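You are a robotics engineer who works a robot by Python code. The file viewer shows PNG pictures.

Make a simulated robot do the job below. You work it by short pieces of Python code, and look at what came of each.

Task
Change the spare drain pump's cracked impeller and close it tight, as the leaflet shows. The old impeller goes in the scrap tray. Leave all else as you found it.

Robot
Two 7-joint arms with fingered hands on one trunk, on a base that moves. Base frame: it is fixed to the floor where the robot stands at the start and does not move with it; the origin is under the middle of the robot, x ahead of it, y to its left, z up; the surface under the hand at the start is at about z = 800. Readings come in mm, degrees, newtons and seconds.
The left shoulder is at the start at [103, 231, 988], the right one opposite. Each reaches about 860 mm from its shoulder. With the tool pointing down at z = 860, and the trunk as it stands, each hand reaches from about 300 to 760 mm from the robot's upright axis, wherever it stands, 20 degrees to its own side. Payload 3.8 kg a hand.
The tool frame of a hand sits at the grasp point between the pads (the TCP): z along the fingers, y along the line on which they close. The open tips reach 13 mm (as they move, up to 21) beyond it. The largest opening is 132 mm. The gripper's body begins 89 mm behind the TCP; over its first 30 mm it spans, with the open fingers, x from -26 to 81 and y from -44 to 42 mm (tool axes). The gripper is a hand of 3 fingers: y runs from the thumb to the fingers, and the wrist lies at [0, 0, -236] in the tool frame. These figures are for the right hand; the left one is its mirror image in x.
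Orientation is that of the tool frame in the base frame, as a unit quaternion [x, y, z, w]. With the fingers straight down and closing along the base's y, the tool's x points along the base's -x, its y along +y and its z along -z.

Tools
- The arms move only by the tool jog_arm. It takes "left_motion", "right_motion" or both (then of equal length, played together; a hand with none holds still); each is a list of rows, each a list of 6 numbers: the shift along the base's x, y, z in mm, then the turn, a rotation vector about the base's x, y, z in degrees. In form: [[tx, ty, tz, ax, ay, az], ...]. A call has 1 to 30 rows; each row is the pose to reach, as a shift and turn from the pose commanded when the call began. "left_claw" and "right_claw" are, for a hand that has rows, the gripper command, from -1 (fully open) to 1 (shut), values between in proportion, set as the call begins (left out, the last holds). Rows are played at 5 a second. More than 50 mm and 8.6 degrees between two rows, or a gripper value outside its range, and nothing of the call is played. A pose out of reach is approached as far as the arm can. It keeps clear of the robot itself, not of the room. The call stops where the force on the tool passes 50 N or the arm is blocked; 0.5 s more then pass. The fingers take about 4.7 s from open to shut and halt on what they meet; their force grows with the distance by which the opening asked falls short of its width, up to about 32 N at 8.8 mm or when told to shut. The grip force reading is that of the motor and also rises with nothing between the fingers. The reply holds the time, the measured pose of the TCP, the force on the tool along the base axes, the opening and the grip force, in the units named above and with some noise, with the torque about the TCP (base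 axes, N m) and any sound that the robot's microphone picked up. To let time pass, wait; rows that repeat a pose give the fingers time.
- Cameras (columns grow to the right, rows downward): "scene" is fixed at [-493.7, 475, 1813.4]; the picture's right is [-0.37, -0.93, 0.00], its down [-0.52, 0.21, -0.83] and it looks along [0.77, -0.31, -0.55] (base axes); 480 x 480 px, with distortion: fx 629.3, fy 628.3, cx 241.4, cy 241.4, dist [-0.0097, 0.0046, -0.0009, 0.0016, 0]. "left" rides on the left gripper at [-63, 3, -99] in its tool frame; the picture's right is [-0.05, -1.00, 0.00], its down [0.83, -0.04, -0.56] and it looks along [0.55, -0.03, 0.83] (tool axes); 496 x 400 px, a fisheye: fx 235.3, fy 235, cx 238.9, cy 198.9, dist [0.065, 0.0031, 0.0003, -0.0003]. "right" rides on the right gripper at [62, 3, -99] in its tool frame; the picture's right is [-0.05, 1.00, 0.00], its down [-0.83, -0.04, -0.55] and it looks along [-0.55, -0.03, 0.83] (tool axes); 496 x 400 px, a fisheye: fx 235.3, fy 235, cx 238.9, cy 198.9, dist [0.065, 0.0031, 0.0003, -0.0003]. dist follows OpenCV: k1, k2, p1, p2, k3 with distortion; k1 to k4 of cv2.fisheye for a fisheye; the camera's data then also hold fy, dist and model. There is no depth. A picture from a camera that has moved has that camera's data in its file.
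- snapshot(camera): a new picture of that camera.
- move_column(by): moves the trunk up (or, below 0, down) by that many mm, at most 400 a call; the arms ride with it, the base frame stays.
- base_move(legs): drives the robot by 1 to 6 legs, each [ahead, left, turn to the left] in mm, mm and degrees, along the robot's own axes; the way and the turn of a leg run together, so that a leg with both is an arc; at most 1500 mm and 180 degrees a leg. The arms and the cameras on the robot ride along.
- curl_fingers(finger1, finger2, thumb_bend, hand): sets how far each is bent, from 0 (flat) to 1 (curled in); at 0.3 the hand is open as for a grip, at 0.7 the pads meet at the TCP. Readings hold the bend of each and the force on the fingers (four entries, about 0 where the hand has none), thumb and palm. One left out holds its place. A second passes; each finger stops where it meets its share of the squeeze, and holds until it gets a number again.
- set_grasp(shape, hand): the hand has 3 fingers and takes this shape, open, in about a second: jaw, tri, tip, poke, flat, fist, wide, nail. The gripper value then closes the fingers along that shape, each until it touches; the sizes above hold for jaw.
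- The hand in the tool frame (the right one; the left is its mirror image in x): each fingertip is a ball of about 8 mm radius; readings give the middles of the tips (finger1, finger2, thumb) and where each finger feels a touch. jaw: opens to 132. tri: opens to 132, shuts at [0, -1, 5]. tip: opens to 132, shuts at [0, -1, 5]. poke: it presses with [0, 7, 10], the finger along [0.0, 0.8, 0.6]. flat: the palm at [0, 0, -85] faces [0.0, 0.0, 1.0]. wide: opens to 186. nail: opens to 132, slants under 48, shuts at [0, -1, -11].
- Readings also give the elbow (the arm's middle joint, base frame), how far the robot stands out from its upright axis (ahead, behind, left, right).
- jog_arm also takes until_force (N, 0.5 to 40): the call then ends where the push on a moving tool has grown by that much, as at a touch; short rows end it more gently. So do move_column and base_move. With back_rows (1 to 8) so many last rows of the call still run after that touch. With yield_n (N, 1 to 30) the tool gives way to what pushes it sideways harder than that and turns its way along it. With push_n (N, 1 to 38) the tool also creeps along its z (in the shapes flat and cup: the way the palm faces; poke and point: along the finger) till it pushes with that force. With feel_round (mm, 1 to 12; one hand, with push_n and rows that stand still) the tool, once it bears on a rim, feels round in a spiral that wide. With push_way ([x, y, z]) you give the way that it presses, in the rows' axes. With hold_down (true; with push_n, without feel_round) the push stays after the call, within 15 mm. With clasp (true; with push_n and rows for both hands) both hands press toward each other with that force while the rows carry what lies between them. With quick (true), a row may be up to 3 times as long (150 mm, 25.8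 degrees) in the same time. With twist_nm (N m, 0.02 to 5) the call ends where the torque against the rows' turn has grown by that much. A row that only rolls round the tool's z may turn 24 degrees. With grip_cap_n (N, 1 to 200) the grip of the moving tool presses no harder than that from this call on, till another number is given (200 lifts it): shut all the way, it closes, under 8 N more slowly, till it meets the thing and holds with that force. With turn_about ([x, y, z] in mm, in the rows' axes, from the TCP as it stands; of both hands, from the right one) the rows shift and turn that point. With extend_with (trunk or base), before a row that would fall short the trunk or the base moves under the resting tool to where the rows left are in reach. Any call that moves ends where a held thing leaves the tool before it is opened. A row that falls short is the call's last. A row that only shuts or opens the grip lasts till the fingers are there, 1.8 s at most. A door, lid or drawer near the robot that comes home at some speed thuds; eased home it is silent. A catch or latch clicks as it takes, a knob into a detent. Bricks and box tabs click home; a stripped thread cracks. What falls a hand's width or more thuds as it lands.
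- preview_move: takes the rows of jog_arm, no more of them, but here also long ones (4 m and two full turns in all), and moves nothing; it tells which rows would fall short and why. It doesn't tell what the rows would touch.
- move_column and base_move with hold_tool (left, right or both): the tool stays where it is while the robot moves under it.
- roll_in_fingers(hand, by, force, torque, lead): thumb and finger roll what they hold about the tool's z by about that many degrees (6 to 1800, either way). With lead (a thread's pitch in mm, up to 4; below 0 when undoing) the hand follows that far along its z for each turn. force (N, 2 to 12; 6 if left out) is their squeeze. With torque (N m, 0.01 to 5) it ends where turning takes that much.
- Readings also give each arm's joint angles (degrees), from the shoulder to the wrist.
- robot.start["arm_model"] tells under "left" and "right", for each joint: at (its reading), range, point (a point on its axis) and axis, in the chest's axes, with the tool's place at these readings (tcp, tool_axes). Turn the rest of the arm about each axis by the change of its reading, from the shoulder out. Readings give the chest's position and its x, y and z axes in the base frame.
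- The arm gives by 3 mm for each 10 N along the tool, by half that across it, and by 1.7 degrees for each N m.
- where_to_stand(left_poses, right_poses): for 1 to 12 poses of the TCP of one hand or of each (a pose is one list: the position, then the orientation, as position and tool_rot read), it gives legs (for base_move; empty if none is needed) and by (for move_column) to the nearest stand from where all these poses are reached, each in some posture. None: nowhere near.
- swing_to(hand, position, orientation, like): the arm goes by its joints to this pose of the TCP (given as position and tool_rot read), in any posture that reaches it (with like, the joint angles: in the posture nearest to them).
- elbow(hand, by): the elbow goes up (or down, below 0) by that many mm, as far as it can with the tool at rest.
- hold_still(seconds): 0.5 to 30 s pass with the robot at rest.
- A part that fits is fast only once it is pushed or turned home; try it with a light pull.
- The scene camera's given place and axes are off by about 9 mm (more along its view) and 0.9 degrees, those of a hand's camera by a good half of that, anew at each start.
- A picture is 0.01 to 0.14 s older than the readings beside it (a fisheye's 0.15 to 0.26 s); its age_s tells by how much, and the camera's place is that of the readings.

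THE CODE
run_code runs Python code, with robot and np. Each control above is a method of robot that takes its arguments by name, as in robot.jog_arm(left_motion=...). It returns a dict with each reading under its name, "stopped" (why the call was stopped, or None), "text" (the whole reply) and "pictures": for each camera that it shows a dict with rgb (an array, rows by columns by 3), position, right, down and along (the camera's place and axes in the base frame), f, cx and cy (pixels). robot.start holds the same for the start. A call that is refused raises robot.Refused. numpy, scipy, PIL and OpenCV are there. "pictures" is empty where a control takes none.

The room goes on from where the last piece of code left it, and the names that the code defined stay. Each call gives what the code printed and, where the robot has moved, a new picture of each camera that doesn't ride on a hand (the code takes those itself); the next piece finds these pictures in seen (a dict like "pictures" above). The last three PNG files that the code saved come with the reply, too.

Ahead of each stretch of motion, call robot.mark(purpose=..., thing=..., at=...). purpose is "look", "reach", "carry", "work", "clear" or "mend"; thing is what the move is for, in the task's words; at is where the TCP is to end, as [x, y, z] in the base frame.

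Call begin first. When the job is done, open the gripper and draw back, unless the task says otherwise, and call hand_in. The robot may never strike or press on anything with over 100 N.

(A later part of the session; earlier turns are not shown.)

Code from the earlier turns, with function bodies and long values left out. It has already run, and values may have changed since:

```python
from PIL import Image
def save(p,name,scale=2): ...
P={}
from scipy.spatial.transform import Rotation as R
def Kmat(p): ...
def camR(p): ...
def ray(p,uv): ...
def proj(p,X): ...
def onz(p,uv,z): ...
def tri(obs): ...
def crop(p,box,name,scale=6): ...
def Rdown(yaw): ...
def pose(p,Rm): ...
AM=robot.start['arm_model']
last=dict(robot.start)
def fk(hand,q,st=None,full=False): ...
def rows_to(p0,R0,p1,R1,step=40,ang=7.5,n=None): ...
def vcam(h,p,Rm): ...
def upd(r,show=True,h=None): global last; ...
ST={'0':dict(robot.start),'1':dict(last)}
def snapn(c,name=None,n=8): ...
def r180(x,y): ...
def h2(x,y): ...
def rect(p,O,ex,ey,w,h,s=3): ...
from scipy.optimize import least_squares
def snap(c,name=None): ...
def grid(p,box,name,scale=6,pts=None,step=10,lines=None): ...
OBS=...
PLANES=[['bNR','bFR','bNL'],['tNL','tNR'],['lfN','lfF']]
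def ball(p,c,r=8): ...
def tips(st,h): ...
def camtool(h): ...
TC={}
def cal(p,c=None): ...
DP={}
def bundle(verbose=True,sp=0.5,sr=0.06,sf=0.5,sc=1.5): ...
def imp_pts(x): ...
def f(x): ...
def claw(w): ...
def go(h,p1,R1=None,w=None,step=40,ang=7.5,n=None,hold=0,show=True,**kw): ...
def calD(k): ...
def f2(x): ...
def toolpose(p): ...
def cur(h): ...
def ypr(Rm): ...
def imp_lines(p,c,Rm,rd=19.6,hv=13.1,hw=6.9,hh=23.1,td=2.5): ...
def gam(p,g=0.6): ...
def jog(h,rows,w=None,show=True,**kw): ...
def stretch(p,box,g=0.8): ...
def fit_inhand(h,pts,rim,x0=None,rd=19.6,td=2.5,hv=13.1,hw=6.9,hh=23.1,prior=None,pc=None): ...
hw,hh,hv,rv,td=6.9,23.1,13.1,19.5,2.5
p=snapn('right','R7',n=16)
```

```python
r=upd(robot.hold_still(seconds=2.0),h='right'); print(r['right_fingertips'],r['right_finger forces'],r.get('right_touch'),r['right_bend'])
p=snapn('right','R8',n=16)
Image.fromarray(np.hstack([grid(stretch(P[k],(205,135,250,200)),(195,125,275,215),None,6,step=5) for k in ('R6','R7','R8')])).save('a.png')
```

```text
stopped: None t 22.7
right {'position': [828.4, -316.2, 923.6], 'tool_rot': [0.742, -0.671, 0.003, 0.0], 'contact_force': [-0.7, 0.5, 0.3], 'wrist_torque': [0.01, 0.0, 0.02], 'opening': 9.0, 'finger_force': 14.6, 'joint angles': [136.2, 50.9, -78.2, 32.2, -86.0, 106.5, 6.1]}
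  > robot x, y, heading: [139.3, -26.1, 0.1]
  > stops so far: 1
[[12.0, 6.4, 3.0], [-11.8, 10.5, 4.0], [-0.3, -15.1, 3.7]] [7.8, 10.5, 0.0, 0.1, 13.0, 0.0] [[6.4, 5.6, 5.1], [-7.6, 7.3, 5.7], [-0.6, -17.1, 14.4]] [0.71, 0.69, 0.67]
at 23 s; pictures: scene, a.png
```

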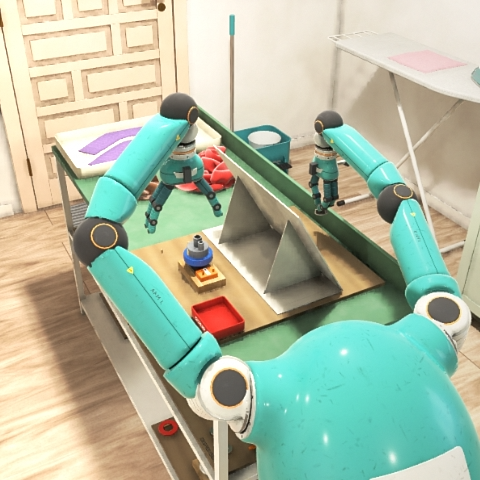

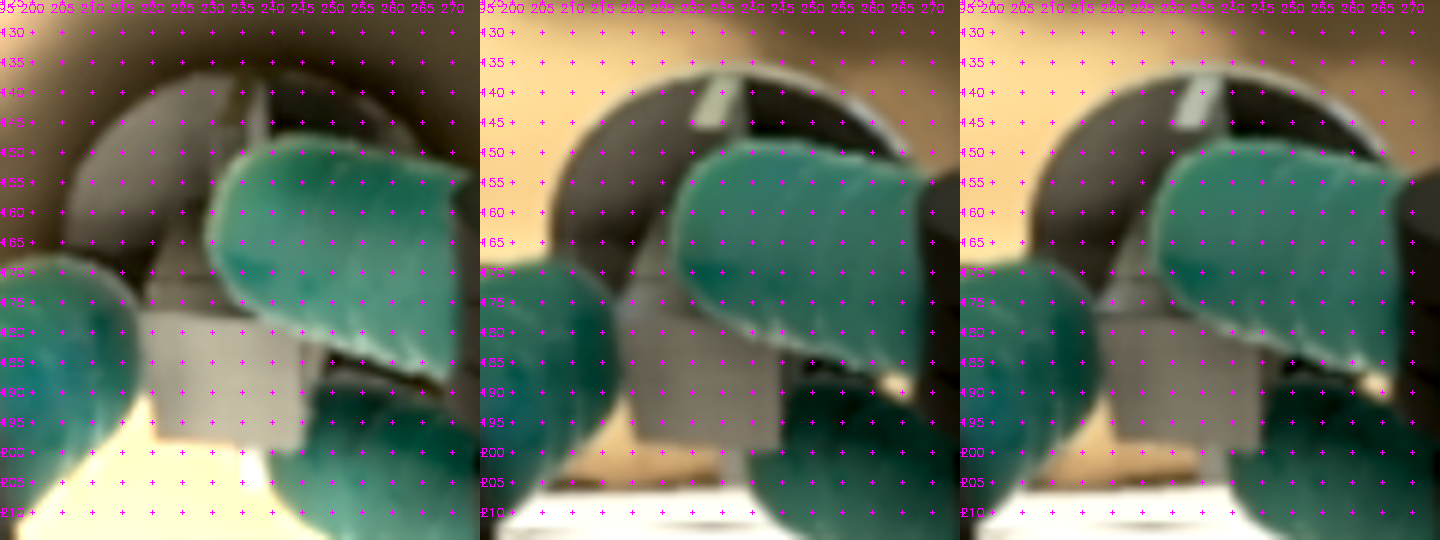

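```python
def stand(x,y,hd):
    Rz=R.from_euler('z',hd,degrees=True)
    return {'chest position':Rz.apply([61.5,0,969.3])+[x,y,0],'chest axes':Rz.apply(np.array(robot.start['chest axes']))}
def ik(h,p,Rm,st,q0):
    rg=np.array(AM[h]['range']); q0=np.clip(np.array(q0,float),rg[:,0]+.5,rg[:,1]-.5)
    def f(q):
        a,T=fk(h,q,st); return np.r_[a-p,5*(R.from_matrix(T)*Rm.inv()).as_rotvec(degrees=True),0.01*(q-q0)]
    s=least_squares(f,q0,bounds=(rg[:,0],rg[:,1])); return s.x,np.linalg.norm(s.fun[:6])
for sx in [(430,520,-52),(520,560,-62),(600,570,-70)]:
    st=stand(*sx); print(sx)
    for h,p_ in [('left',(790,55,880)),('left',(790,55,990)),('left',(590,80,850)),('left',(590,80,950)),('left',(900,130,830)),('right',(790,55,890)),('right',(790,55,960))]:
        q,e=ik(h,np.array(p_),Rdown(sx[2]+(90 if h=='right' else 0)),st,last[h+'_joint angles']); print(' ',h,p_,q,round(e,1),fk(h,q,st,True)[2][3])
rows=rows_to(*cur('right'),[475,-400,960],Rdown(96))
print(robot.preview_move(right_motion=rows)['text'])
print(onz(cal('R0'),[(20,20),(80,180),(40,90)],0),onz(cal('L0'),[(460,140),(410,265)],0))
```

```text
(430, 520, -52)
  left (790, 55, 880) [147.2  37.2 -96.3  66.3 -62.3  88.7 -32.8] 0.0 [ 863.3  344.9 1109.3]
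  left (790, 55, 990) [155.3  32.6 -94.5  49.4 -58.4 102.2 -40.2] 0.0 [ 824.2  341.7 1148.5]
  left (590, 80, 850) [152.8  22.2 -94.4  78.9 -59.2  79.9  -6.7] 0.0 [ 782.1  306.2 1123.7]
  left (590, 80, 950) [160.8  22.4 -91.6  68.7 -52.   90.6 -12.4] 0.0 [ 761.6  324.  1165.1]
  left (900, 130, 830) [141.6  56.7 -99.2  82.1 -67.6  83.2 -38.5] 0.0 [ 942.7  425.1 1090.3]
  right (790, 55, 890) [137.4  37.2 -75.8  66.1 -77.4 100.3  60.6] 0.0 [ 497.3   40.  1066.9]
  right (790, 55, 960) [144.2  34.7 -74.6  56.4 -75.1 107.1  56.3] 0.0 [ 506.4   62.2 1101.7]
(520, 560, -62)
  left (790, 55, 880) [147.8  39.7 -96.2  72.  -62.3  87.7 -29.7] 0.0 [ 926.8  320.9 1114.6]
  left (790, 55, 990) [156.1  36.  -94.   56.6 -57.7 100.8 -36.4] 0.0 [ 892.3  326.8 1154.9]
  left (590, 80, 850) [152.4  18.2 -94.5  71.5 -58.8  81.5  -9.7] 0.0 [ 809.3  281.2 1115.5]
  left (590, 80, 950) [160.2  17.7 -91.7  60.5 -52.4  92.5 -15.4] 0.0 [ 789.4  300.7 1155.4]
  left (900, 130, 830) [143.1  61.6 -99.3  93.4 -68.1  81.8 -32.3] 0.0 [1022.7  400.9 1098. ]
  right (790, 55, 890) [137.7  38.4 -75.9  70.6 -76.4  99.7  64. ] 0.0 [ 497.    73.5 1069.3]
  right (790, 55, 960) [144.4  36.2 -74.7  61.5 -73.5 106.4  60.1] 0.0 [ 507.9   92.8 1104.3]
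(600, 570, -70)
  left (790, 55, 880) [148.8  42.3 -95.9  79.2 -62.1  86.3 -25.3] 0.0 [ 980.8  285.3 1121.6]
  left (790, 55, 990) [157.2  39.5 -93.5  65.2 -56.6  99.2 -31.5] 0.0 [ 952.1  298.2 1162.8]
  left (590, 80, 850) [152.5  15.5 -94.5  67.7 -58.4  82.2 -10.6] 0.0 [ 832.9  252.7 1111.6]
  left (590, 80, 950) [160.3  14.7 -91.7  56.  -52.4  93.5 -16.4] 0.0 [ 814.2  274.6 1150.5]
  left (900, 130, 830) [144.8  65.3 -99.1 103.9 -68.4  80.5 -25.5] 0.0 [1087.2  360.  1104.9]
  right (790, 55, 890) [138.1  40.6 -76.1  77.6 -74.7  98.7  68.8] 0.0 [ 497.6   89.5 1073.8]
  right (790, 55, 960) [145.   39.  -75.   69.2 -71.  105.2  65.3] 0.0 [ 508.5  106.2 1109.2]
every row is in reach
right fingertips at the last pose, as now bent (base frame): [[471.0, -413.0, 958.0], [463.0, -389.0, 956.0], [491.0, -399.0, 957.0]]
[[   74.9 -1364.2     0. ]
 [ 1051.9 -1266.4     0. ]
 [  476.2 -1334.9     0. ]] [[  292.6 -1362.4     0. ]
 [ -953.7 -1566.5     0. ]]
at 23 s; pictures: scene
```

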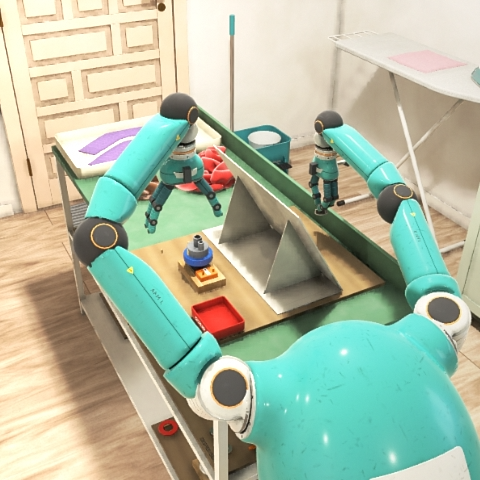

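```python
robot.mark(purpose='carry',thing='the new impeller',at=[350,86,960])
r=go('right',[475,-400,960],Rdown(65),step=32)
r=upd(robot.base_move(legs=[[-70,500,0],[362,324,-62]]))
p=snapn('right','R9',n=8); save(p,'a.png')
p=snapn('left','L2',n=8); save(p,'b.png')
```

```text
stopped: None t 25.5
right {'position': [474.9, -400.9, 959.5], 'tool_rot': [-0.537, 0.843, -0.003, 0.002], 'contact_force': [-0.2, -0.3, -0.1], 'wrist_torque': [0.01, 0.0, -0.02], 'opening': 9.0, 'finger_force': 15.2, 'joint angles': [132.7, 117.3, -60.7, 123.4, -56.1, 112.8, 69.5]}
  > right joints allow a turn about the tool's z of: [100.0, -240.0]
  > robot x, y, heading: [139.3, -26.1, 0.1]
  > stops so far: 1
tips [[12.0, 6.4, 3.0], [-11.8, 10.5, 4.0], [-0.3, -15.1, 3.7]] ff [7.5, 10.4, 0.0, 0.1, 12.6, 0.0] {'right_touch': [[7.5, 5.8, 4.7], [-7.3, 6.6, 4.5], [-0.2, -17.1, 13.5]]}
stopped: None t 33.7
left {'position': [893.3, 216.0, 1104.4], 'tool_rot': [0.517, 0.856, 0.0, 0.0], 'contact_force': [-0.3, -0.2, -0.1], 'wrist_torque': [-0.02, -0.01, -0.02], 'opening': 132.0, 'finger_force': 0.1, 'joint angles': [168.7, 64.9, -91.2, 78.8, -52.3, 115.2, -35.0]}
right {'position': [350.0, 82.6, 959.3], 'tool_rot': [-0.025, 1.0, -0.003, 0.0], 'contact_force': [0.2, -0.2, 0.0], 'wrist_torque': [-0.01, 0.0, 0.0], 'opening': 9.0, 'finger_force': 15.1, 'joint angles': [137.4, 116.8, -65.1, 123.4, -56.5, 113.5, 70.0]}
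  > robot x, y, heading: [523.4, 558.4, -62.1]
  > stops so far: 1
  > cut short: leg 2
at 34 s; pictures: scene, a.png, b.png
```

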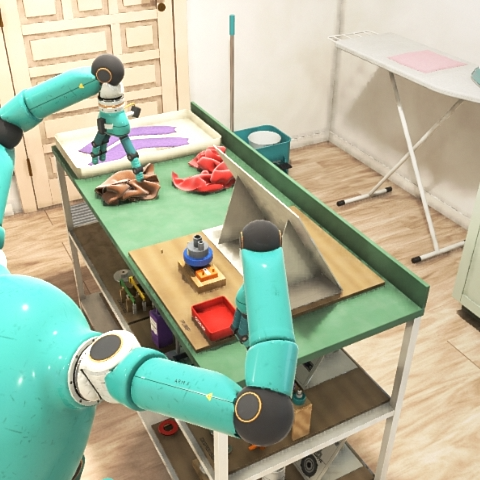

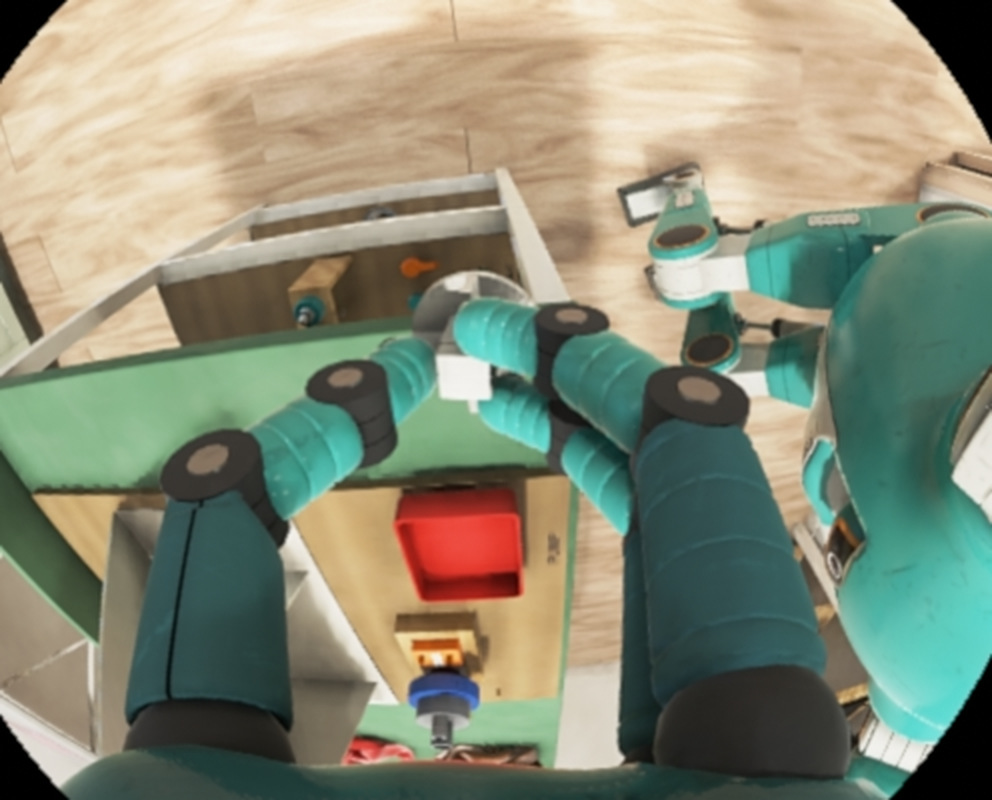

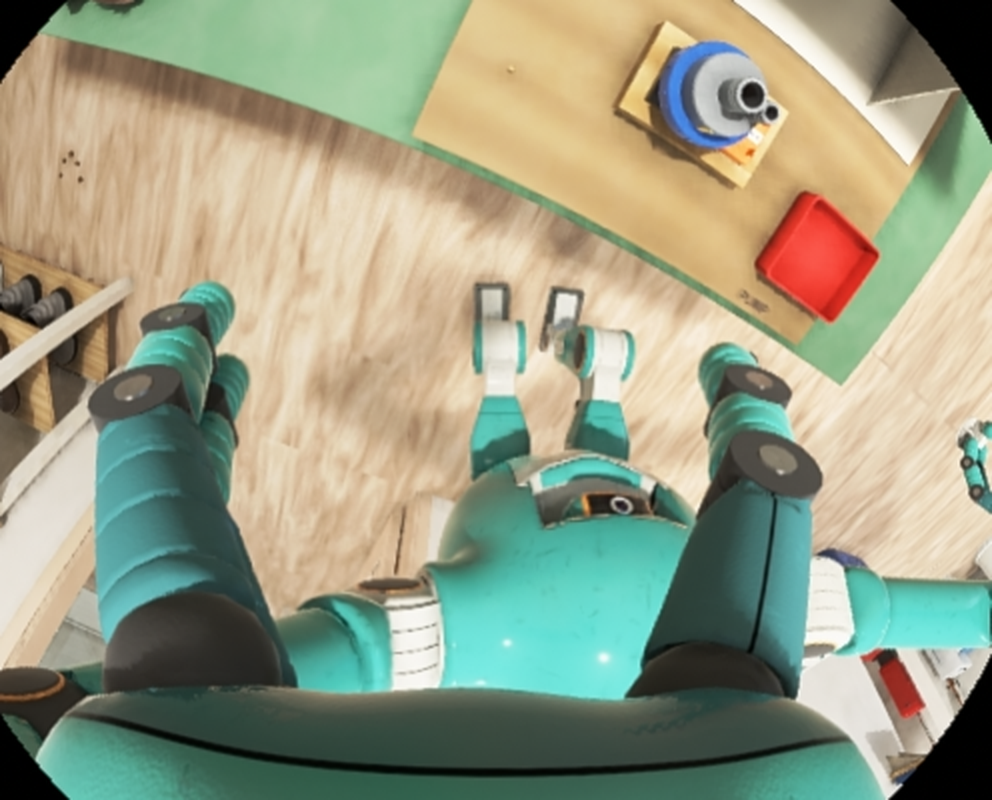

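```python
p=snapn('scene','S2',n=16)
grid('L2',(195,0,480,200),'a.png',5)
grid('R9',(180,230,300,385),'b.png',7)
grid('S2',(120,220,250,310),'c.png',10)
```

```text
at 34 s; pictures: a.png, b.png, c.png
```

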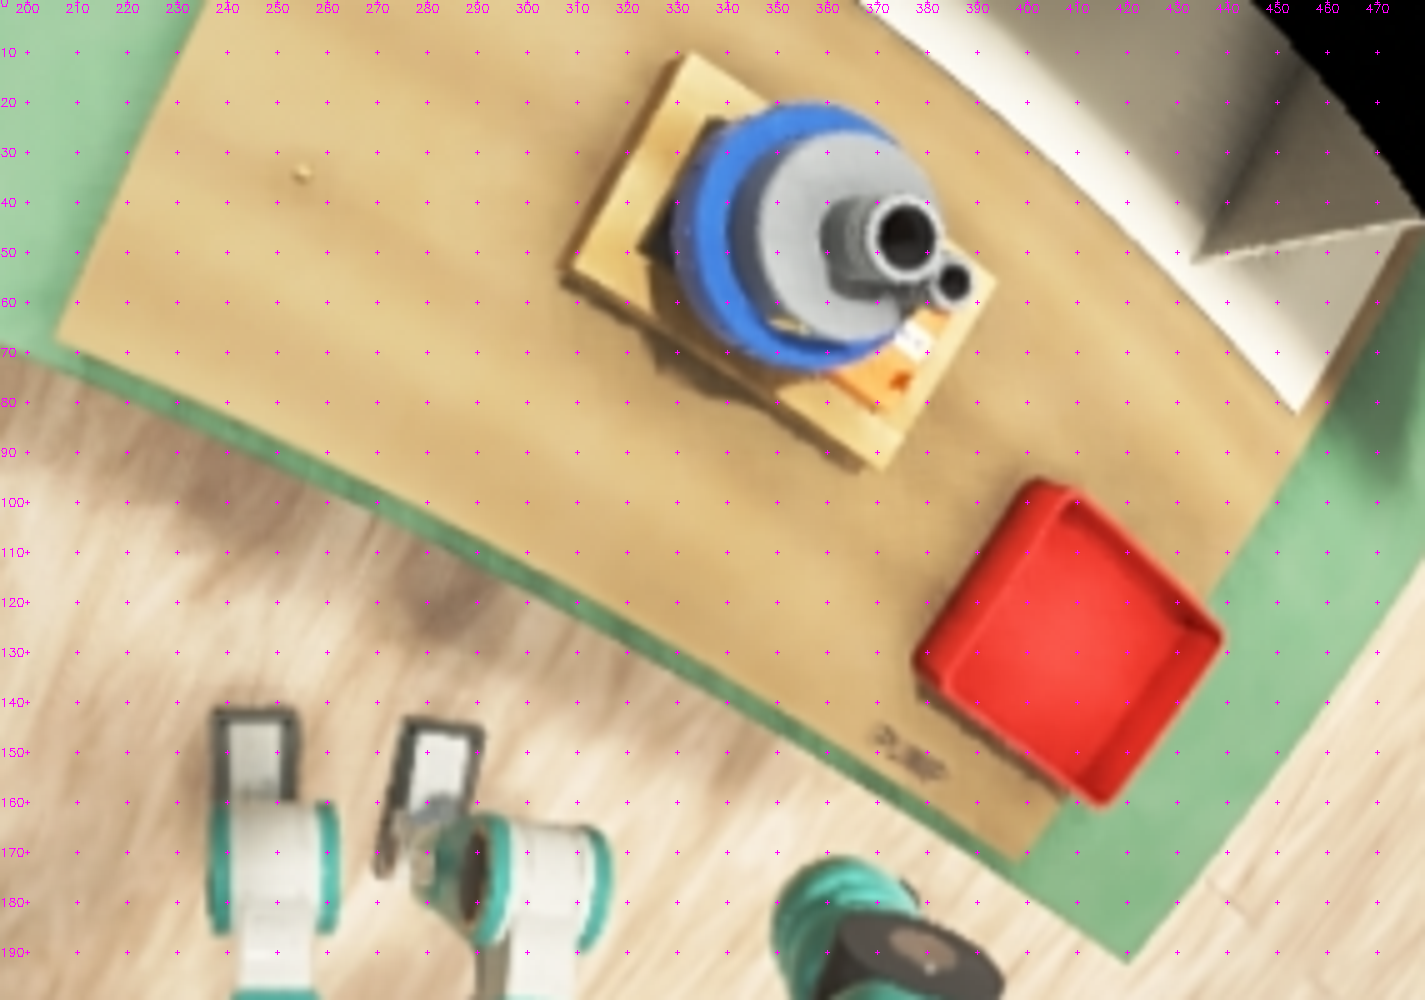

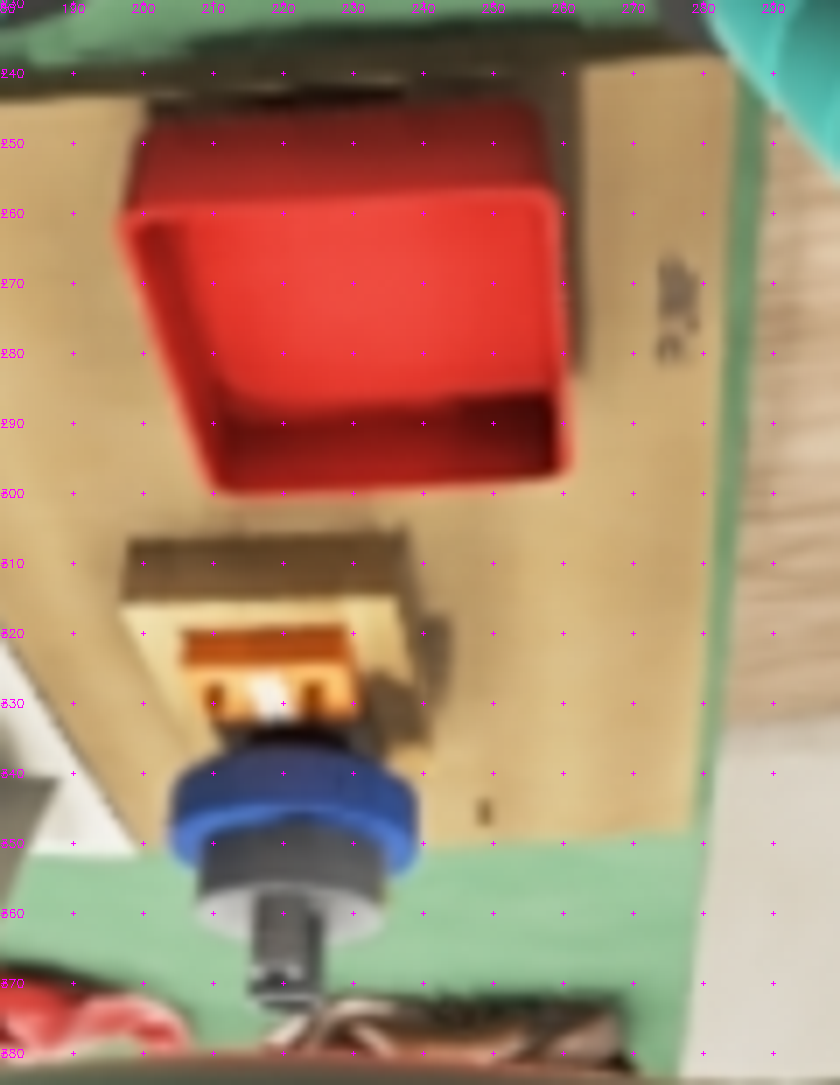

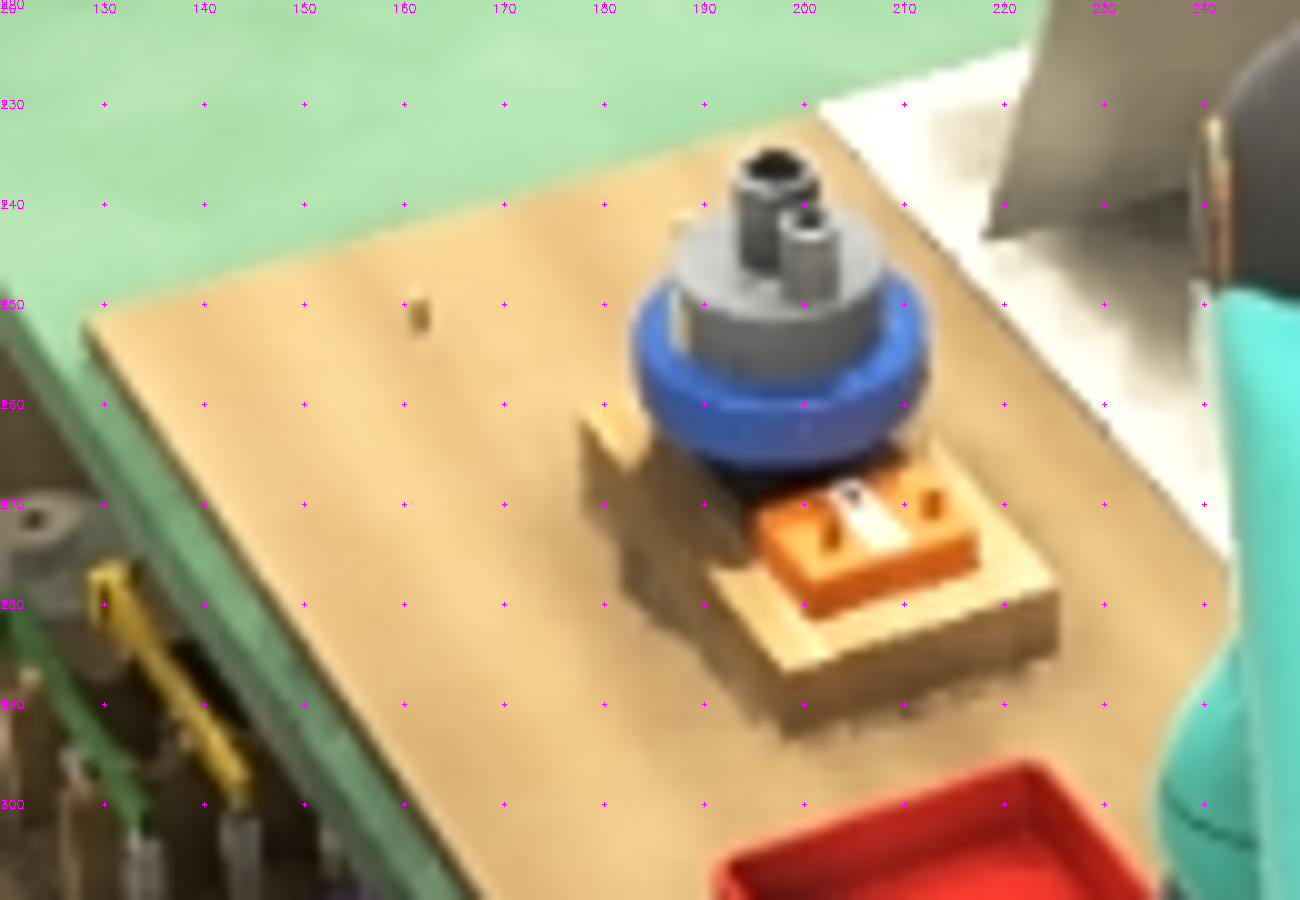

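```python
def fuse(k):
    p=P[k]; h=p['cam']
    if h=='scene' or p.get('fused'): return
    t,Rm=toolpose(p); p['position']=p['position']+0.5*(np.array(ST[k][h+'_position'])-t); p['fused']=True
for k in list(P):
    if k in ST and k[0] in 'LR': fuse(k)
_snapn=snapn
def snapn(c,name,n=8):
    _snapn(c,name,n); fuse(name); return P[name]
def cur(h):
    t,Rm=toolpose(snap(h)); return (t+np.array(last[h+'_position']))/2,Rm
for n,uv in dict(bNL=(398,172.3),tNL=(420,192.2),sNL=(454,82.8),gus=(432.6,52.2),nestL=(370.8,93.6),nestR=(393.8,55.5)).items(): OBS[n]['L2']=uv
for n,uv in dict(bNL=(285,236.8),nestL=(236.5,314.5),nestR=(196.5,315.8)).items(): OBS[n]['R9']=uv
OBS['bFL']={'L2':(205.3,67.3),'R9':(278.5,348.3),'S0':(128,251.8)}; PLANES[0].append('bFL')
OBS['nestFL']={'L2':(309,52.3),'S0':(177.5,260),'R9':(241.8,339.5)}
OBS['peg']={'L2':(255,33.7),'S0':(161.3,248.8),'R9':(248.7,348)}
OBS['inlet']={'L2':(375.8,46.7),'S0':(197,236.3),'R9':(220.3,372.3)}
OBS['outlet']={'L2':(385.3,56),'S0':(200.3,241.5),'R9':(219,369)}
PT=bundle(sp=0.7,sr=0.03)
def circ(c,r,n=90,a0=0,a1=360):
    t=np.radians(np.linspace(a0,a1,n)); return np.c_[c[0]+r*np.cos(t),c[1]+r*np.sin(t),c[2]+0*t]
ax=PT['inlet'][:2]
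def pumpl(p,ax,cs): return [proj(p,circ([ax[0],ax[1],z],r)) for r,z in cs]
cs=[(37,883),(37,865),(27.5,908),(10,PT['inlet'][2])]
Image.fromarray(np.hstack([grid(k,b,None,6,step=0,lines=pumpl(calD(k),ax,cs)) for k,b in (('L2',(320,10,400,90)),('R9',(180,305,260,385)),('S2',(160,215,240,295)))])).save('a.png')
```

```text
right [ 2.41  1.13  0.41 -0.24 -0.14 -0.16 -0.07 -3.73 -1.27] sd [0.51 0.93 1.42 0.22 0.2  0.09 0.29 0.91 1.02]
left [ 1.29  5.14 -4.93  0.03  0.13 -0.03 -0.23 -0.38 -0.58] sd [0.64 1.11 1.42 0.23 0.23 0.1  0.34 1.06 1.01]
scene [ 2.06 -0.12 17.62  0.01  0.77  0.02  0.49 -0.22 -0.27] sd [3.51 3.23 8.   0.17 0.17 0.11 0.48 1.45 1.47]
tips [ 0.49  1.49 -0.    0.22] cost 55.809207752547344 133
L0 [-0.12  0.37  0.75 -0.01 -0.02  0.01]
L1 [-0.26 -0.55 -0.11  0.    0.01 -0.01]
L2 [ 0.32  0.1  -0.97  0.    0.01  0.  ]
R0 [ 0.21 -0.6   0.41  0.01  0.01 -0.01]
R1 [-0.52  0.93 -0.19 -0.02  0.01 -0.01]
R2 [-0.27 -0.1  -0.24  0.01 -0.01  0.03]
R3 [ 0.31  0.25  0.61  0.   -0.   -0.  ]
R9 [ 0.26  0.19 -0.18 -0.    0.    0.  ]
bNR [ 579.8 -379.   811.3] {'R0': [0.5, -0.1], 'R1': [-0.9, 0.4], 'S0': [-0.0, -0.2], 'L0': [-0.5, 0.3], 'R3': [-0.2, 0.5]}
bFR [1016.9 -333.6  811.4] {'R0': [0.4, -0.9], 'R1': [0.4, -0.1], 'R2': [-0.6, -0.6], 'S0': [0.0, -0.3], 'R3': [0.5, 0.5]}
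bNL [523.2 156.5 811.3] {'S0': [-0.4, -0.2], 'L0': [0.1, 0.4], 'L1': [0.1, -0.1], 'L2': [0.4, -0.1], 'R9': [0.5, 0.1]}
lfN [ 583.5 -255.5  816.7] {'R0': [0.0, -0.4], 'R1': [-0.8, 0.4], 'R2': [-0.0, 0.4], 'R3': [-0.6, 0.1]}
lfF [1000.1 -211.6  816.7] {'R0': [0.5, 0.1], 'R1': [-0.2, 1.1], 'R2': [0.1, -1.0]}
tNL [404.1 154.5 799.3] {'S0': [0.5, -0.3], 'L0': [-0.5, 0.3], 'L1': [0.0, -0.3], 'L2': [0.3, 0.4]}
tNR [ 463.1 -410.6  799.3] {'R0': [0.2, -0.1], 'S0': [-0.1, 0.3], 'L0': [-1.3, 0.3], 'L1': [0.4, -0.3]}
bsIn [ 462.4 -410.2  868.4] {'R0': [0.6, -0.3], 'S0': [0.2, -0.1]}
bsOut [ 463.3 -421.6  868. ] {'R0': [0.4, -0.3], 'S0': [-0.1, 0.1]}
sNL [562.2 -63.6 815. ] {'S0': [-0.9, 0.2], 'L0': [-0.2, 0.7], 'L1': [0.1, -0.3], 'L2': [0.4, -0.3]}
gus [646.6 -66.4 815. ] {'S0': [-0.1, 0.2], 'L0': [-0.2, 0.5], 'L1': [-1.0, -0.6], 'L2': [1.4, -0.6]}
gusT [ 653.5 -125.8 1018. ] {'S0': [0.1, -0.2], 'L1': [-0.2, -0.6]}
lfTN [ 566.4 -107.  1076.2] {'S0': [-0.0, 0.0], 'L1': [-0.0, -0.6]}
nestL [710.9  85.  833.6] {'S0': [0.1, 0.3], 'L1': [-0.4, -0.6], 'L2': [0.5, 0.1], 'R9': [-0.3, 0.3]}
nestR [719.    7.8 833.5] {'S0': [0.2, -0.4], 'L1': [-0.2, -0.4], 'L2': [0.6, -0.2], 'R9': [0.4, -0.1]}
p6c [ 906.  -189.3  872.3] {'R0': [0.1, -0.4], 'R1': [-0.1, 0.8], 'R2': [-0.4, -0.3], 'R3': [0.6, 0.0]}
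p5a [ 814.7 -224.4  827.1] {'R0': [0.1, -0.4], 'R1': [-0.0, 1.0], 'R2': [-0.1, -0.2], 'R3': [0.3, -0.0]}
p5b [ 743.7 -219.6  850.4] {'R0': [0.1, -0.7], 'R1': [-0.5, 0.7], 'R2': [-0.3, 0.1]}
p4a [ 675.3 -240.2  826.2] {'R1': [-0.2, 1.1], 'R2': [0.0, -0.2], 'R0': [-0.0, -0.7]}
p4b [ 620.3 -236.3  844.1] {'R1': [-0.4, 0.7], 'R2': [-0.2, 0.1], 'R0': [0.1, -0.6], 'R3': [-0.2, -0.0]}
p1a [ 675.8 -173.9  941. ] {'R1': [-0.3, 0.8], 'R2': [-0.3, -0.1], 'R0': [0.2, -0.4]}
p1b [ 698.7 -147.8  983.6] {'R1': [-0.3, 0.9], 'R2': [-0.4, 0.2]}
p1c [ 674.2 -160.3  967. ] {'R1': [-0.2, 1.0], 'R2': [-0.2, -0.0]}
p6a [ 980.8 -166.9  896.4] {'R1': [-0.2, 0.8], 'R2': [-0.2, -0.4], 'R0': [0.2, -0.2]}
hub [ 836.3 -316.1  835.1] {'R0': [0.2, -0.8], 'R1': [-0.2, 1.0], 'R2': [-0.4, -0.3], 'R3': [0.5, 0.5]}
vN [ 834.3 -296.3  824.6] {'R2': [-0.3, -0.5], 'R3': [0.4, 0.6]}
bFL [960.5 202.7 811.3] {'L2': [0.1, -0.1], 'R9': [-0.2, -0.4], 'S0': [-0.1, -0.3]}
nestFL [838.   97.6 834.1] {'L2': [0.3, -0.2], 'S0': [-0.0, 0.5], 'R9': [-0.1, 0.5]}
peg [920.3 118.3 824.1] {'L2': [0.4, -0.5], 'S0': [-0.0, 0.1], 'R9': [0.3, 0.2]}
inlet [795.3  54.3 924.7] {'L2': [0.6, -0.3], 'S0': [0.2, 0.5], 'R9': [0.2, 0.6]}
outlet [776.1  52.9 922.1] {'L2': [0.8, -0.4], 'S0': [-0.0, -0.1], 'R9': [0.3, 0.0]}
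at 34 s; pictures: a.png
```

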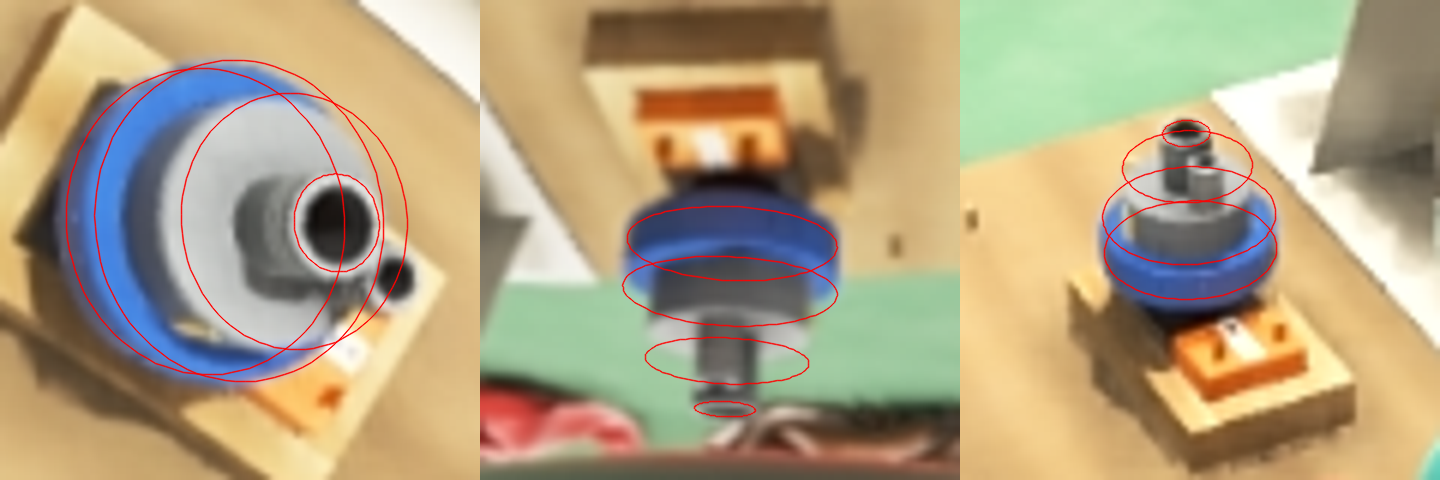

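```python
def rows_yaw(h,p1,dyaw,step=35,ang=8,n=None,p0=None):
    p0=cur(h)[0] if p0 is None else p0; d=np.array(p1,float)-p0
    n=n or max(1,int(np.ceil(max(np.linalg.norm(d)/step,abs(dyaw)/ang))))
    return [list(np.r_[d,0,0,dyaw]*(i+1)/n) for i in range(n)]
print(ypr(cur('left')[1]))
rows=rows_yaw('left',[795.3,54.3,950],-124)
print(robot.preview_move(left_motion=[list(map(float,x)) for x in rows])['text'])
robot.mark(purpose='reach',thing="the pump's blue ring",at=[795,54,877])
r=jog('left',rows,w=98)
p=snapn('left','L3'); print(cur('left')[0],ypr(cur('left')[1]))
cs=[(38,875),(38,858),(27.5,898),(10,925)]
grid(p,(100,40,380,260),'a.png',4,lines=pumpl(cal(p),ax,cs))
save(p,'b.png')
```

```text
[  0.    0.  -62.3]
every row is in reach
left fingertips at the last pose, as now bent (base frame): [[775.0, -18.0, 945.0], [799.0, -20.0, 945.0], [803.0, 129.0, 946.0]]
stopped: None t 37.4
left {'position': [794.9, 54.8, 949.3], 'tool_rot': [0.999, -0.053, -0.001, -0.002], 'contact_force': [0.0, 0.2, 0.2], 'wrist_torque': [0.02, -0.02, -0.01], 'opening': 95.7, 'finger_force': 0.1, 'joint angles': [144.5, 38.4, -77.6, 64.4, -71.5, 104.1, -153.7]}
  > left joints allow a turn about the tool's z of: [20.0, -340.0]
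  > robot x, y, heading: [523.6, 558.3, -62.1]
  > stops so far: 1
tips [[-11.3, 56.8, 5.0], [11.7, 56.8, 5.1], [0.6, -58.3, 3.8]] ff [0.0, 0.1, 0.0, 0.1, 0.0, 0.0] {'right_touch': [[6.4, 6.2, 6.2], [-6.6, 6.7, 5.3], [0.1, -16.9, 14.0]]}
[794.5  54.9 950.3] [ -0.3  -0.1 173.9]
at 37 s; pictures: scene, a.png, b.png
```

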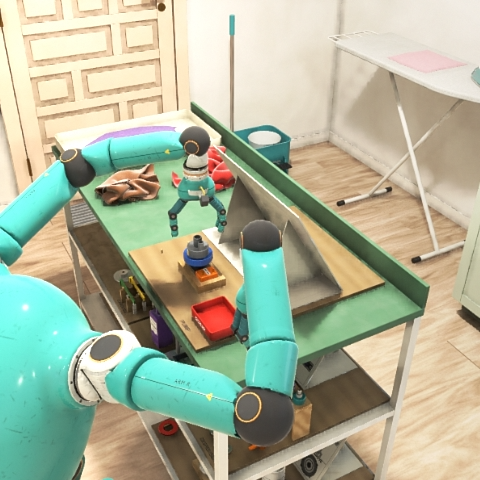

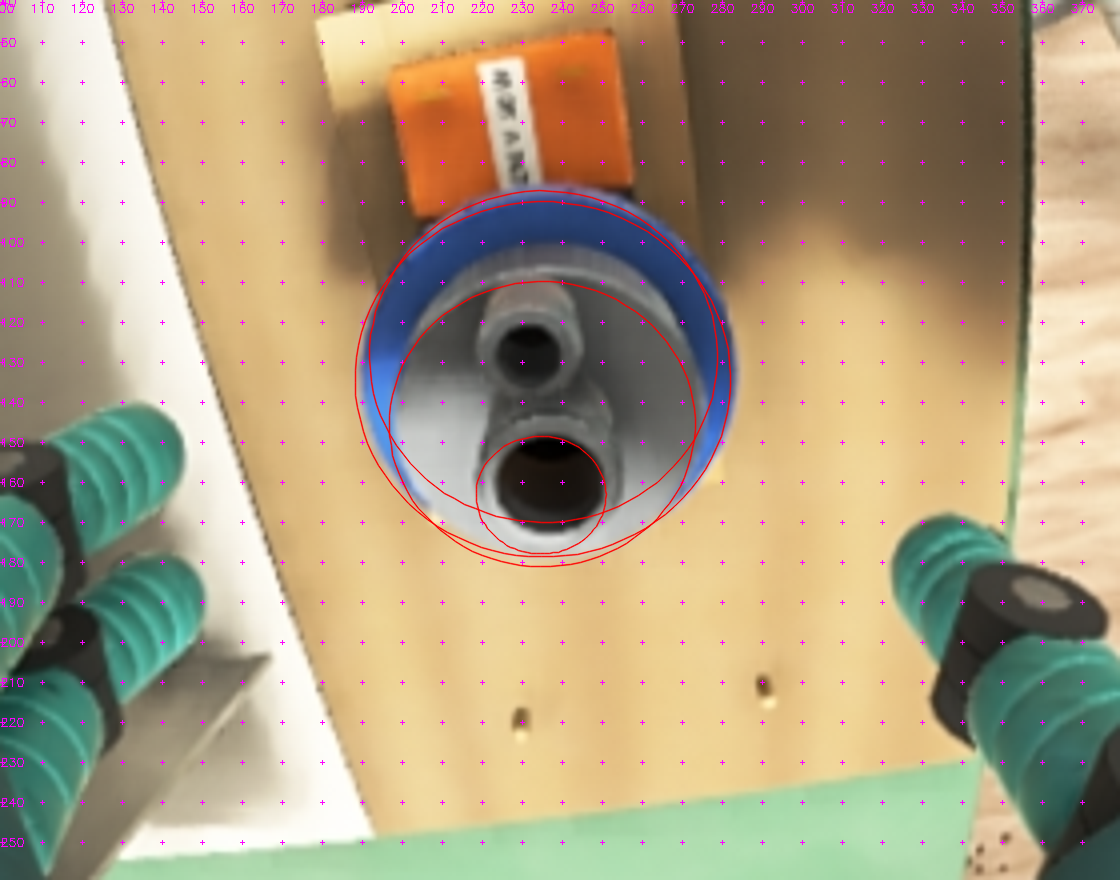

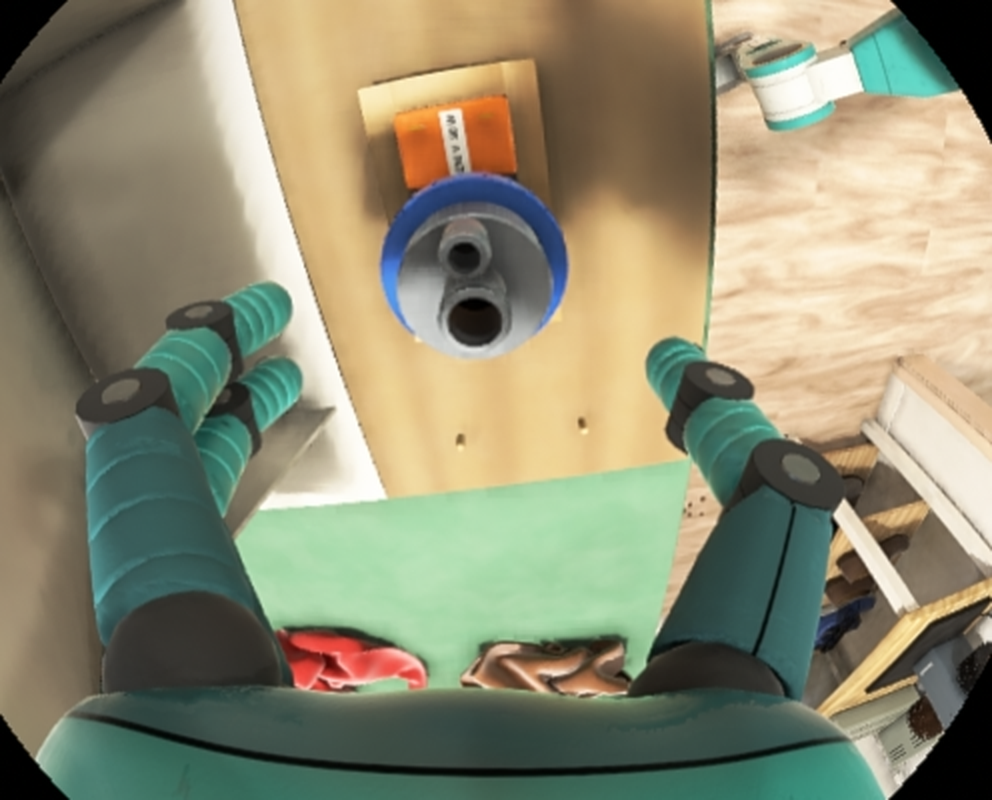

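```python
from scipy.ndimage import map_coordinates, gaussian_filter
OBS['peg']['L3']=(291.6,214.7); OBS['bFL']['L3']=(344.7,229); OBS['nestR']['L3']=(178,44.4); OBS['nestL']['L3']=(266.8,28.6)
OBS['inlet']['L3']=(236.8,160.3); OBS['outlet']['L3']=(231.6,128.3)
OBS['gusF']={'L3':(167.7,203),'S0':(217.7,243.6)}; OBS['sFL']={'L3':(193.3,248.8),'S0':(201,229.8)}
OBS['peg2']={'L3':(229.8,223.2),'S0':(188,241.3)}
PT=bundle(False,sp=0.7,sr=0.03)
for n in ('inlet','outlet','peg','peg2','nestL','nestR','bFL'): print(n,PT[n],{k:np.round(proj(calD(k),PT[n])[0]-uv,1).tolist() for k,uv in OBS[n].items()})
print(DP['L3'])
def edges(p,img,c,r,a0=0,a1=360,n=60,rng=4,sign=0,thr=3):
    X=circ(c,r,n,a0,a1); U=proj(p,X); T=proj(p,circ(c,r,n,a0+.5,a1+.5))-U; O=proj(p,circ(c,r+1,n,a0,a1))-U
    N=np.c_[T[:,1],-T[:,0]]; N/=np.linalg.norm(N,axis=1,keepdims=True); N*=np.sign((N*O).sum(1))[:,None]
    s=np.arange(-rng,rng+.01,0.1); out=[]
    for u,nn in zip(U,N):
        xy=u+s[:,None]*nn; v=map_coordinates(img,[xy[:,1],xy[:,0]],order=3,mode='nearest',prefilter=False); g=np.gradient(v,0.1)
        g=np.abs(g) if sign==0 else sign*g; i=np.argmax(g)
        if 1<i<len(s)-2 and g[i]>thr: out.append(xy[i])
    return np.array(out)
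def fitc(p,uv,z):
    X=onz(p,uv,z)[:,:2]; s=least_squares(lambda x:np.linalg.norm(X-x[:2],axis=1)-x[2],np.r_[ax,20],loss='soft_l1',f_scale=0.2); return s.x,np.median(np.abs(s.fun))
def blue(p): a=p['rgb'].astype(float); return 200*(a[...,2]-a[...,0])/(a.sum(2)+20)
def grey(p): return p['rgb'].astype(float).mean(2)
ax=PT['inlet'][:2]
p=calD('L3'); e=edges(p,blue(p),[*ax,875],38,60,290,sign=-1)
for z in (872,875,878): print(z,fitc(p,e,z))
cs=[(38,875),(38,858),(28,875),(28,899),(10,925)]
Image.fromarray(np.hstack([grid(k,b,None,6,step=0,lines=pumpl(calD(k),ax,cs)) for k,b in (('L2',(320,10,400,90)),('R9',(180,305,260,385)),('S2',(160,215,240,295)))])).save('a.png')
grid(gam(p),(180,70,295,190),'b.png',8,lines=pumpl(p,ax,cs),pts=e)
```

```text
right [ 2.2   1.67  0.99 -0.25 -0.15 -0.16 -0.09 -4.04 -0.97] sd [0.49 0.88 1.38 0.21 0.2  0.09 0.28 0.89 0.99]
left [ 0.92  5.65 -4.19  0.04  0.16 -0.07 -0.18 -0.68 -0.47] sd [0.53 0.96 1.34 0.21 0.23 0.09 0.31 0.98 0.92]
scene [ 0.57 -0.3  19.68 -0.01  0.8  -0.08  0.47 -0.39 -0.34] sd [3.42 3.25 8.02 0.17 0.17 0.1  0.49 1.46 1.47]
tips [-0.35  0.57  0.03  0.24] cost 62.658795131734365 148
inlet [794.6  55.  924.3] {'L2': [-0.2, 0.2], 'S0': [0.1, 0.5], 'R9': [0.2, 0.5], 'L3': [-0.2, 0.0]}
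outlet [775.1  53.2 921.5] {'L2': [0.2, -0.0], 'S0': [0.1, 0.1], 'R9': [0.1, -0.2], 'L3': [0.1, 0.1]}
peg [919.2 118.5 822.7] {'L2': [0.3, -0.2], 'S0': [0.0, 0.4], 'R9': [0.0, -0.3], 'L3': [0.2, 0.3]}
peg2 [925.6  39.1 825.2] {'L3': [0.0, 0.0], 'S0': [0.1, 0.0]}
nestL [710.3  85.3 833.5] {'S0': [0.0, 0.2], 'L1': [-0.2, -0.3], 'L2': [-0.0, 0.2], 'R9': [-0.4, 0.2], 'L3': [-0.1, -0.1]}
nestR [718.4   8.  833.3] {'S0': [0.2, -0.4], 'L1': [-0.0, -0.1], 'L2': [0.1, -0.1], 'R9': [0.2, -0.2], 'L3': [0.1, -0.1]}
bFL [959.4 203.6 811.6] {'L2': [-0.1, 0.3], 'R9': [-0.1, -0.2], 'S0': [-0.4, -0.5], 'L3': [-0.6, -0.3]}
[-0.3  0.5  0.4 -0.  -0.  -0.   0.   0.   0. ]
872 (array([794.5,  55.1,  38.1]), np.float64(0.5239346776018508))
875 (array([793.6,  55.1,  37.5]), np.float64(0.5154408484428785))
878 (array([792.6,  55.2,  36.8]), np.float64(0.5069450842046628))
at 37 s; pictures: a.png, b.png
```

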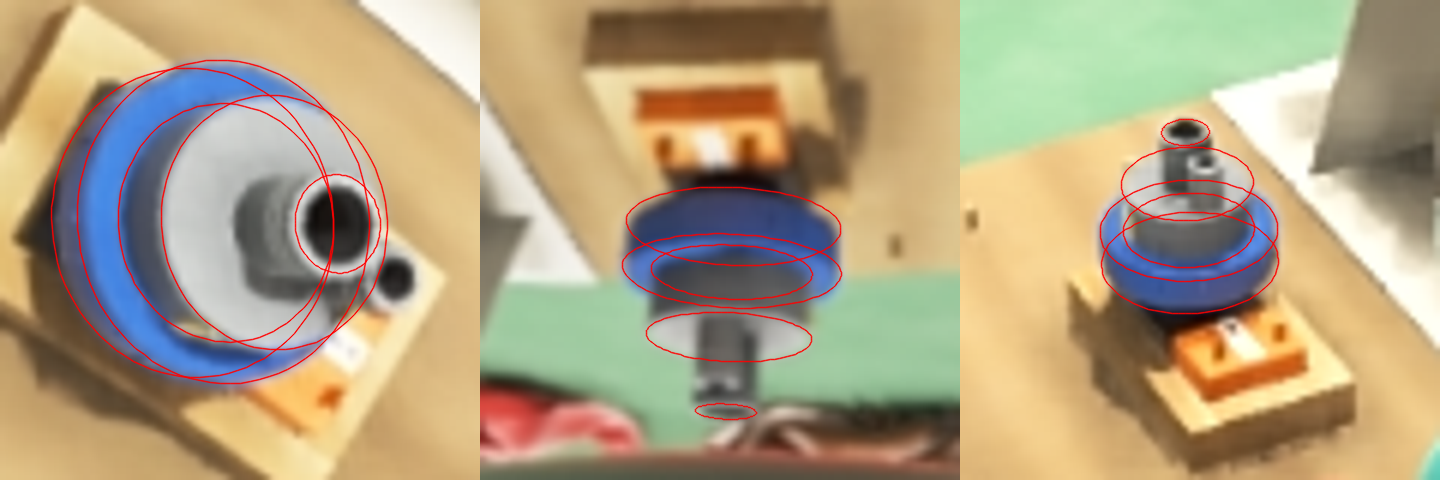

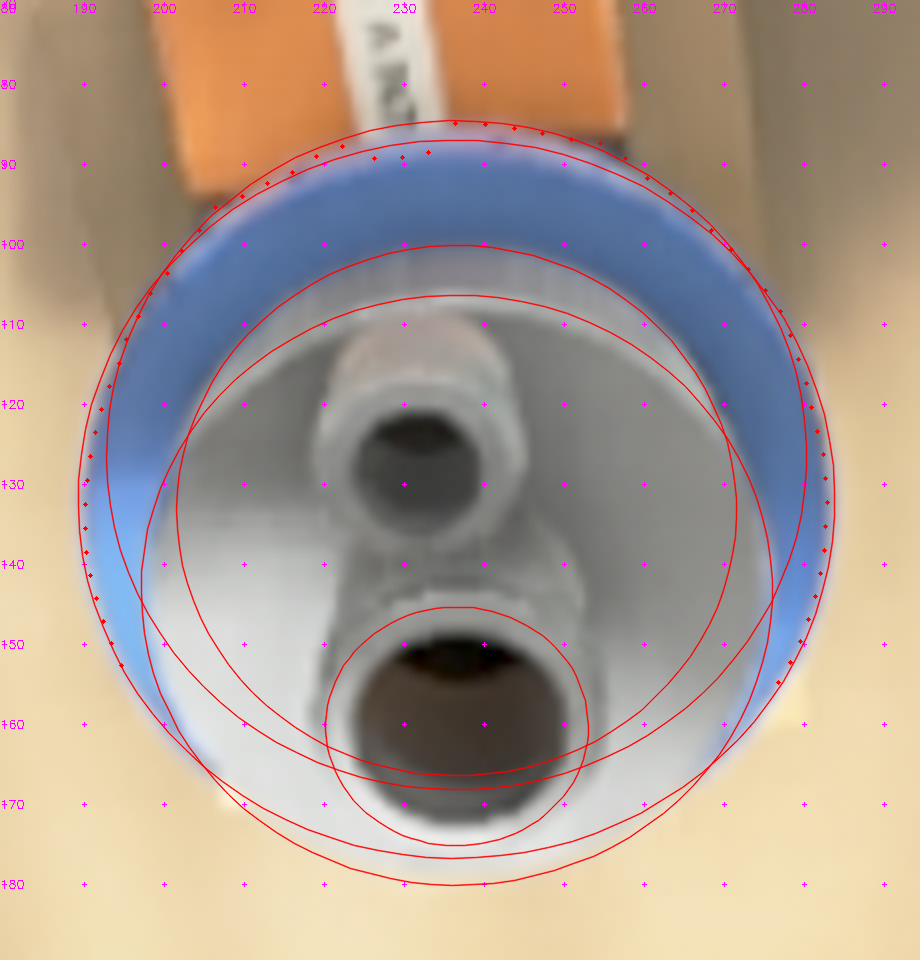

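```python
AX=np.array([794.6,55.0])
def st(h): 
    p,Rm=cur(h); print(h,'pose',p,ypr(Rm))
r=go('left',[*AX,871],Rdown(174),w=88,step=14,hold=1); st('left')
p=snapn('left','L4')
r=jog('left',[[0,0,0]]*3,w=0,grip_cap_n=30); st('left')
p=snapn('left','L5')
cs=[(37.5,875),(37.5,858),(27.2,899),(10,924.3)]
grid('L4',(100,60,380,300),'a.png',4,lines=pumpl(cal('L4'),AX,cs))
grid('L5',(100,60,380,300),'b.png',4,lines=pumpl(cal('L5'),AX,cs))
```

```text
stopped: None t 39.0
left {'position': [796.8, 54.7, 870.8], 'tool_rot': [0.999, -0.054, 0.0, 0.001], 'contact_force': [-0.2, 0.4, 0.9], 'wrist_torque': [-0.02, 0.01, 0.0], 'opening': 85.1, 'finger_force': 0.1, 'joint angles': [138.1, 40.7, -80.8, 74.0, -74.3, 95.2, -149.8]}
  > left joints allow a turn about the tool's z of: [20.0, -340.0]
  > robot x, y, heading: [523.6, 558.3, -62.1]
  > stops so far: 1
tips [[-11.9, 52.3, 5.1], [11.4, 51.9, 4.8], [0.0, -52.9, 3.9]] ff [0.1, 0.0, 0.0, 0.1, 0.0, 0.0] {'right_touch': [[6.9, 6.5, 4.7], [-7.5, 6.8, 4.8], [0.1, -16.8, 14.2]]}
left pose [795.7  54.4 870.7] [  0.3   0.2 173.9]
stopped: None t 40.7
left {'position': [796.9, 55.2, 871.1], 'tool_rot': [0.999, -0.054, 0.0, 0.002], 'contact_force': [-0.3, 2.0, -0.7], 'wrist_torque': [-0.03, -0.02, 0.01], 'opening': 65.2, 'finger_force': 29.8, 'joint angles': [138.1, 40.7, -80.8, 74.1, -74.3, 95.2, -149.7]}
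  > left joints allow a turn about the tool's z of: [20.0, -340.0]
  > robot x, y, heading: [523.6, 558.4, -62.1]
  > stops so far: 1
tips [[-11.9, 39.6, 5.0], [12.2, 39.3, 4.7], [0.3, -43.6, 4.2]] ff [14.0, 14.2, 0.0, 0.0, 29.1, 0.1] {'left_mean force': [-0.16, 0.19, -0.17], 'left_touch': [[-10.7, 35.1, 5.0], [9.8, 34.2, 5.0], [-0.1, -37.2, 4.5]], 'right_mean force': [0.03, 0.03, -0.09], 'right_touch': [[6.7, 5.9, 5.2], [-7.5, 7.1, 4.9], [-0.2, -17.2, 14.5]]}
left pose [795.8  54.9 870.9] [  0.3   0.2 173.9]
at 41 s; pictures: scene, a.png, b.png
```

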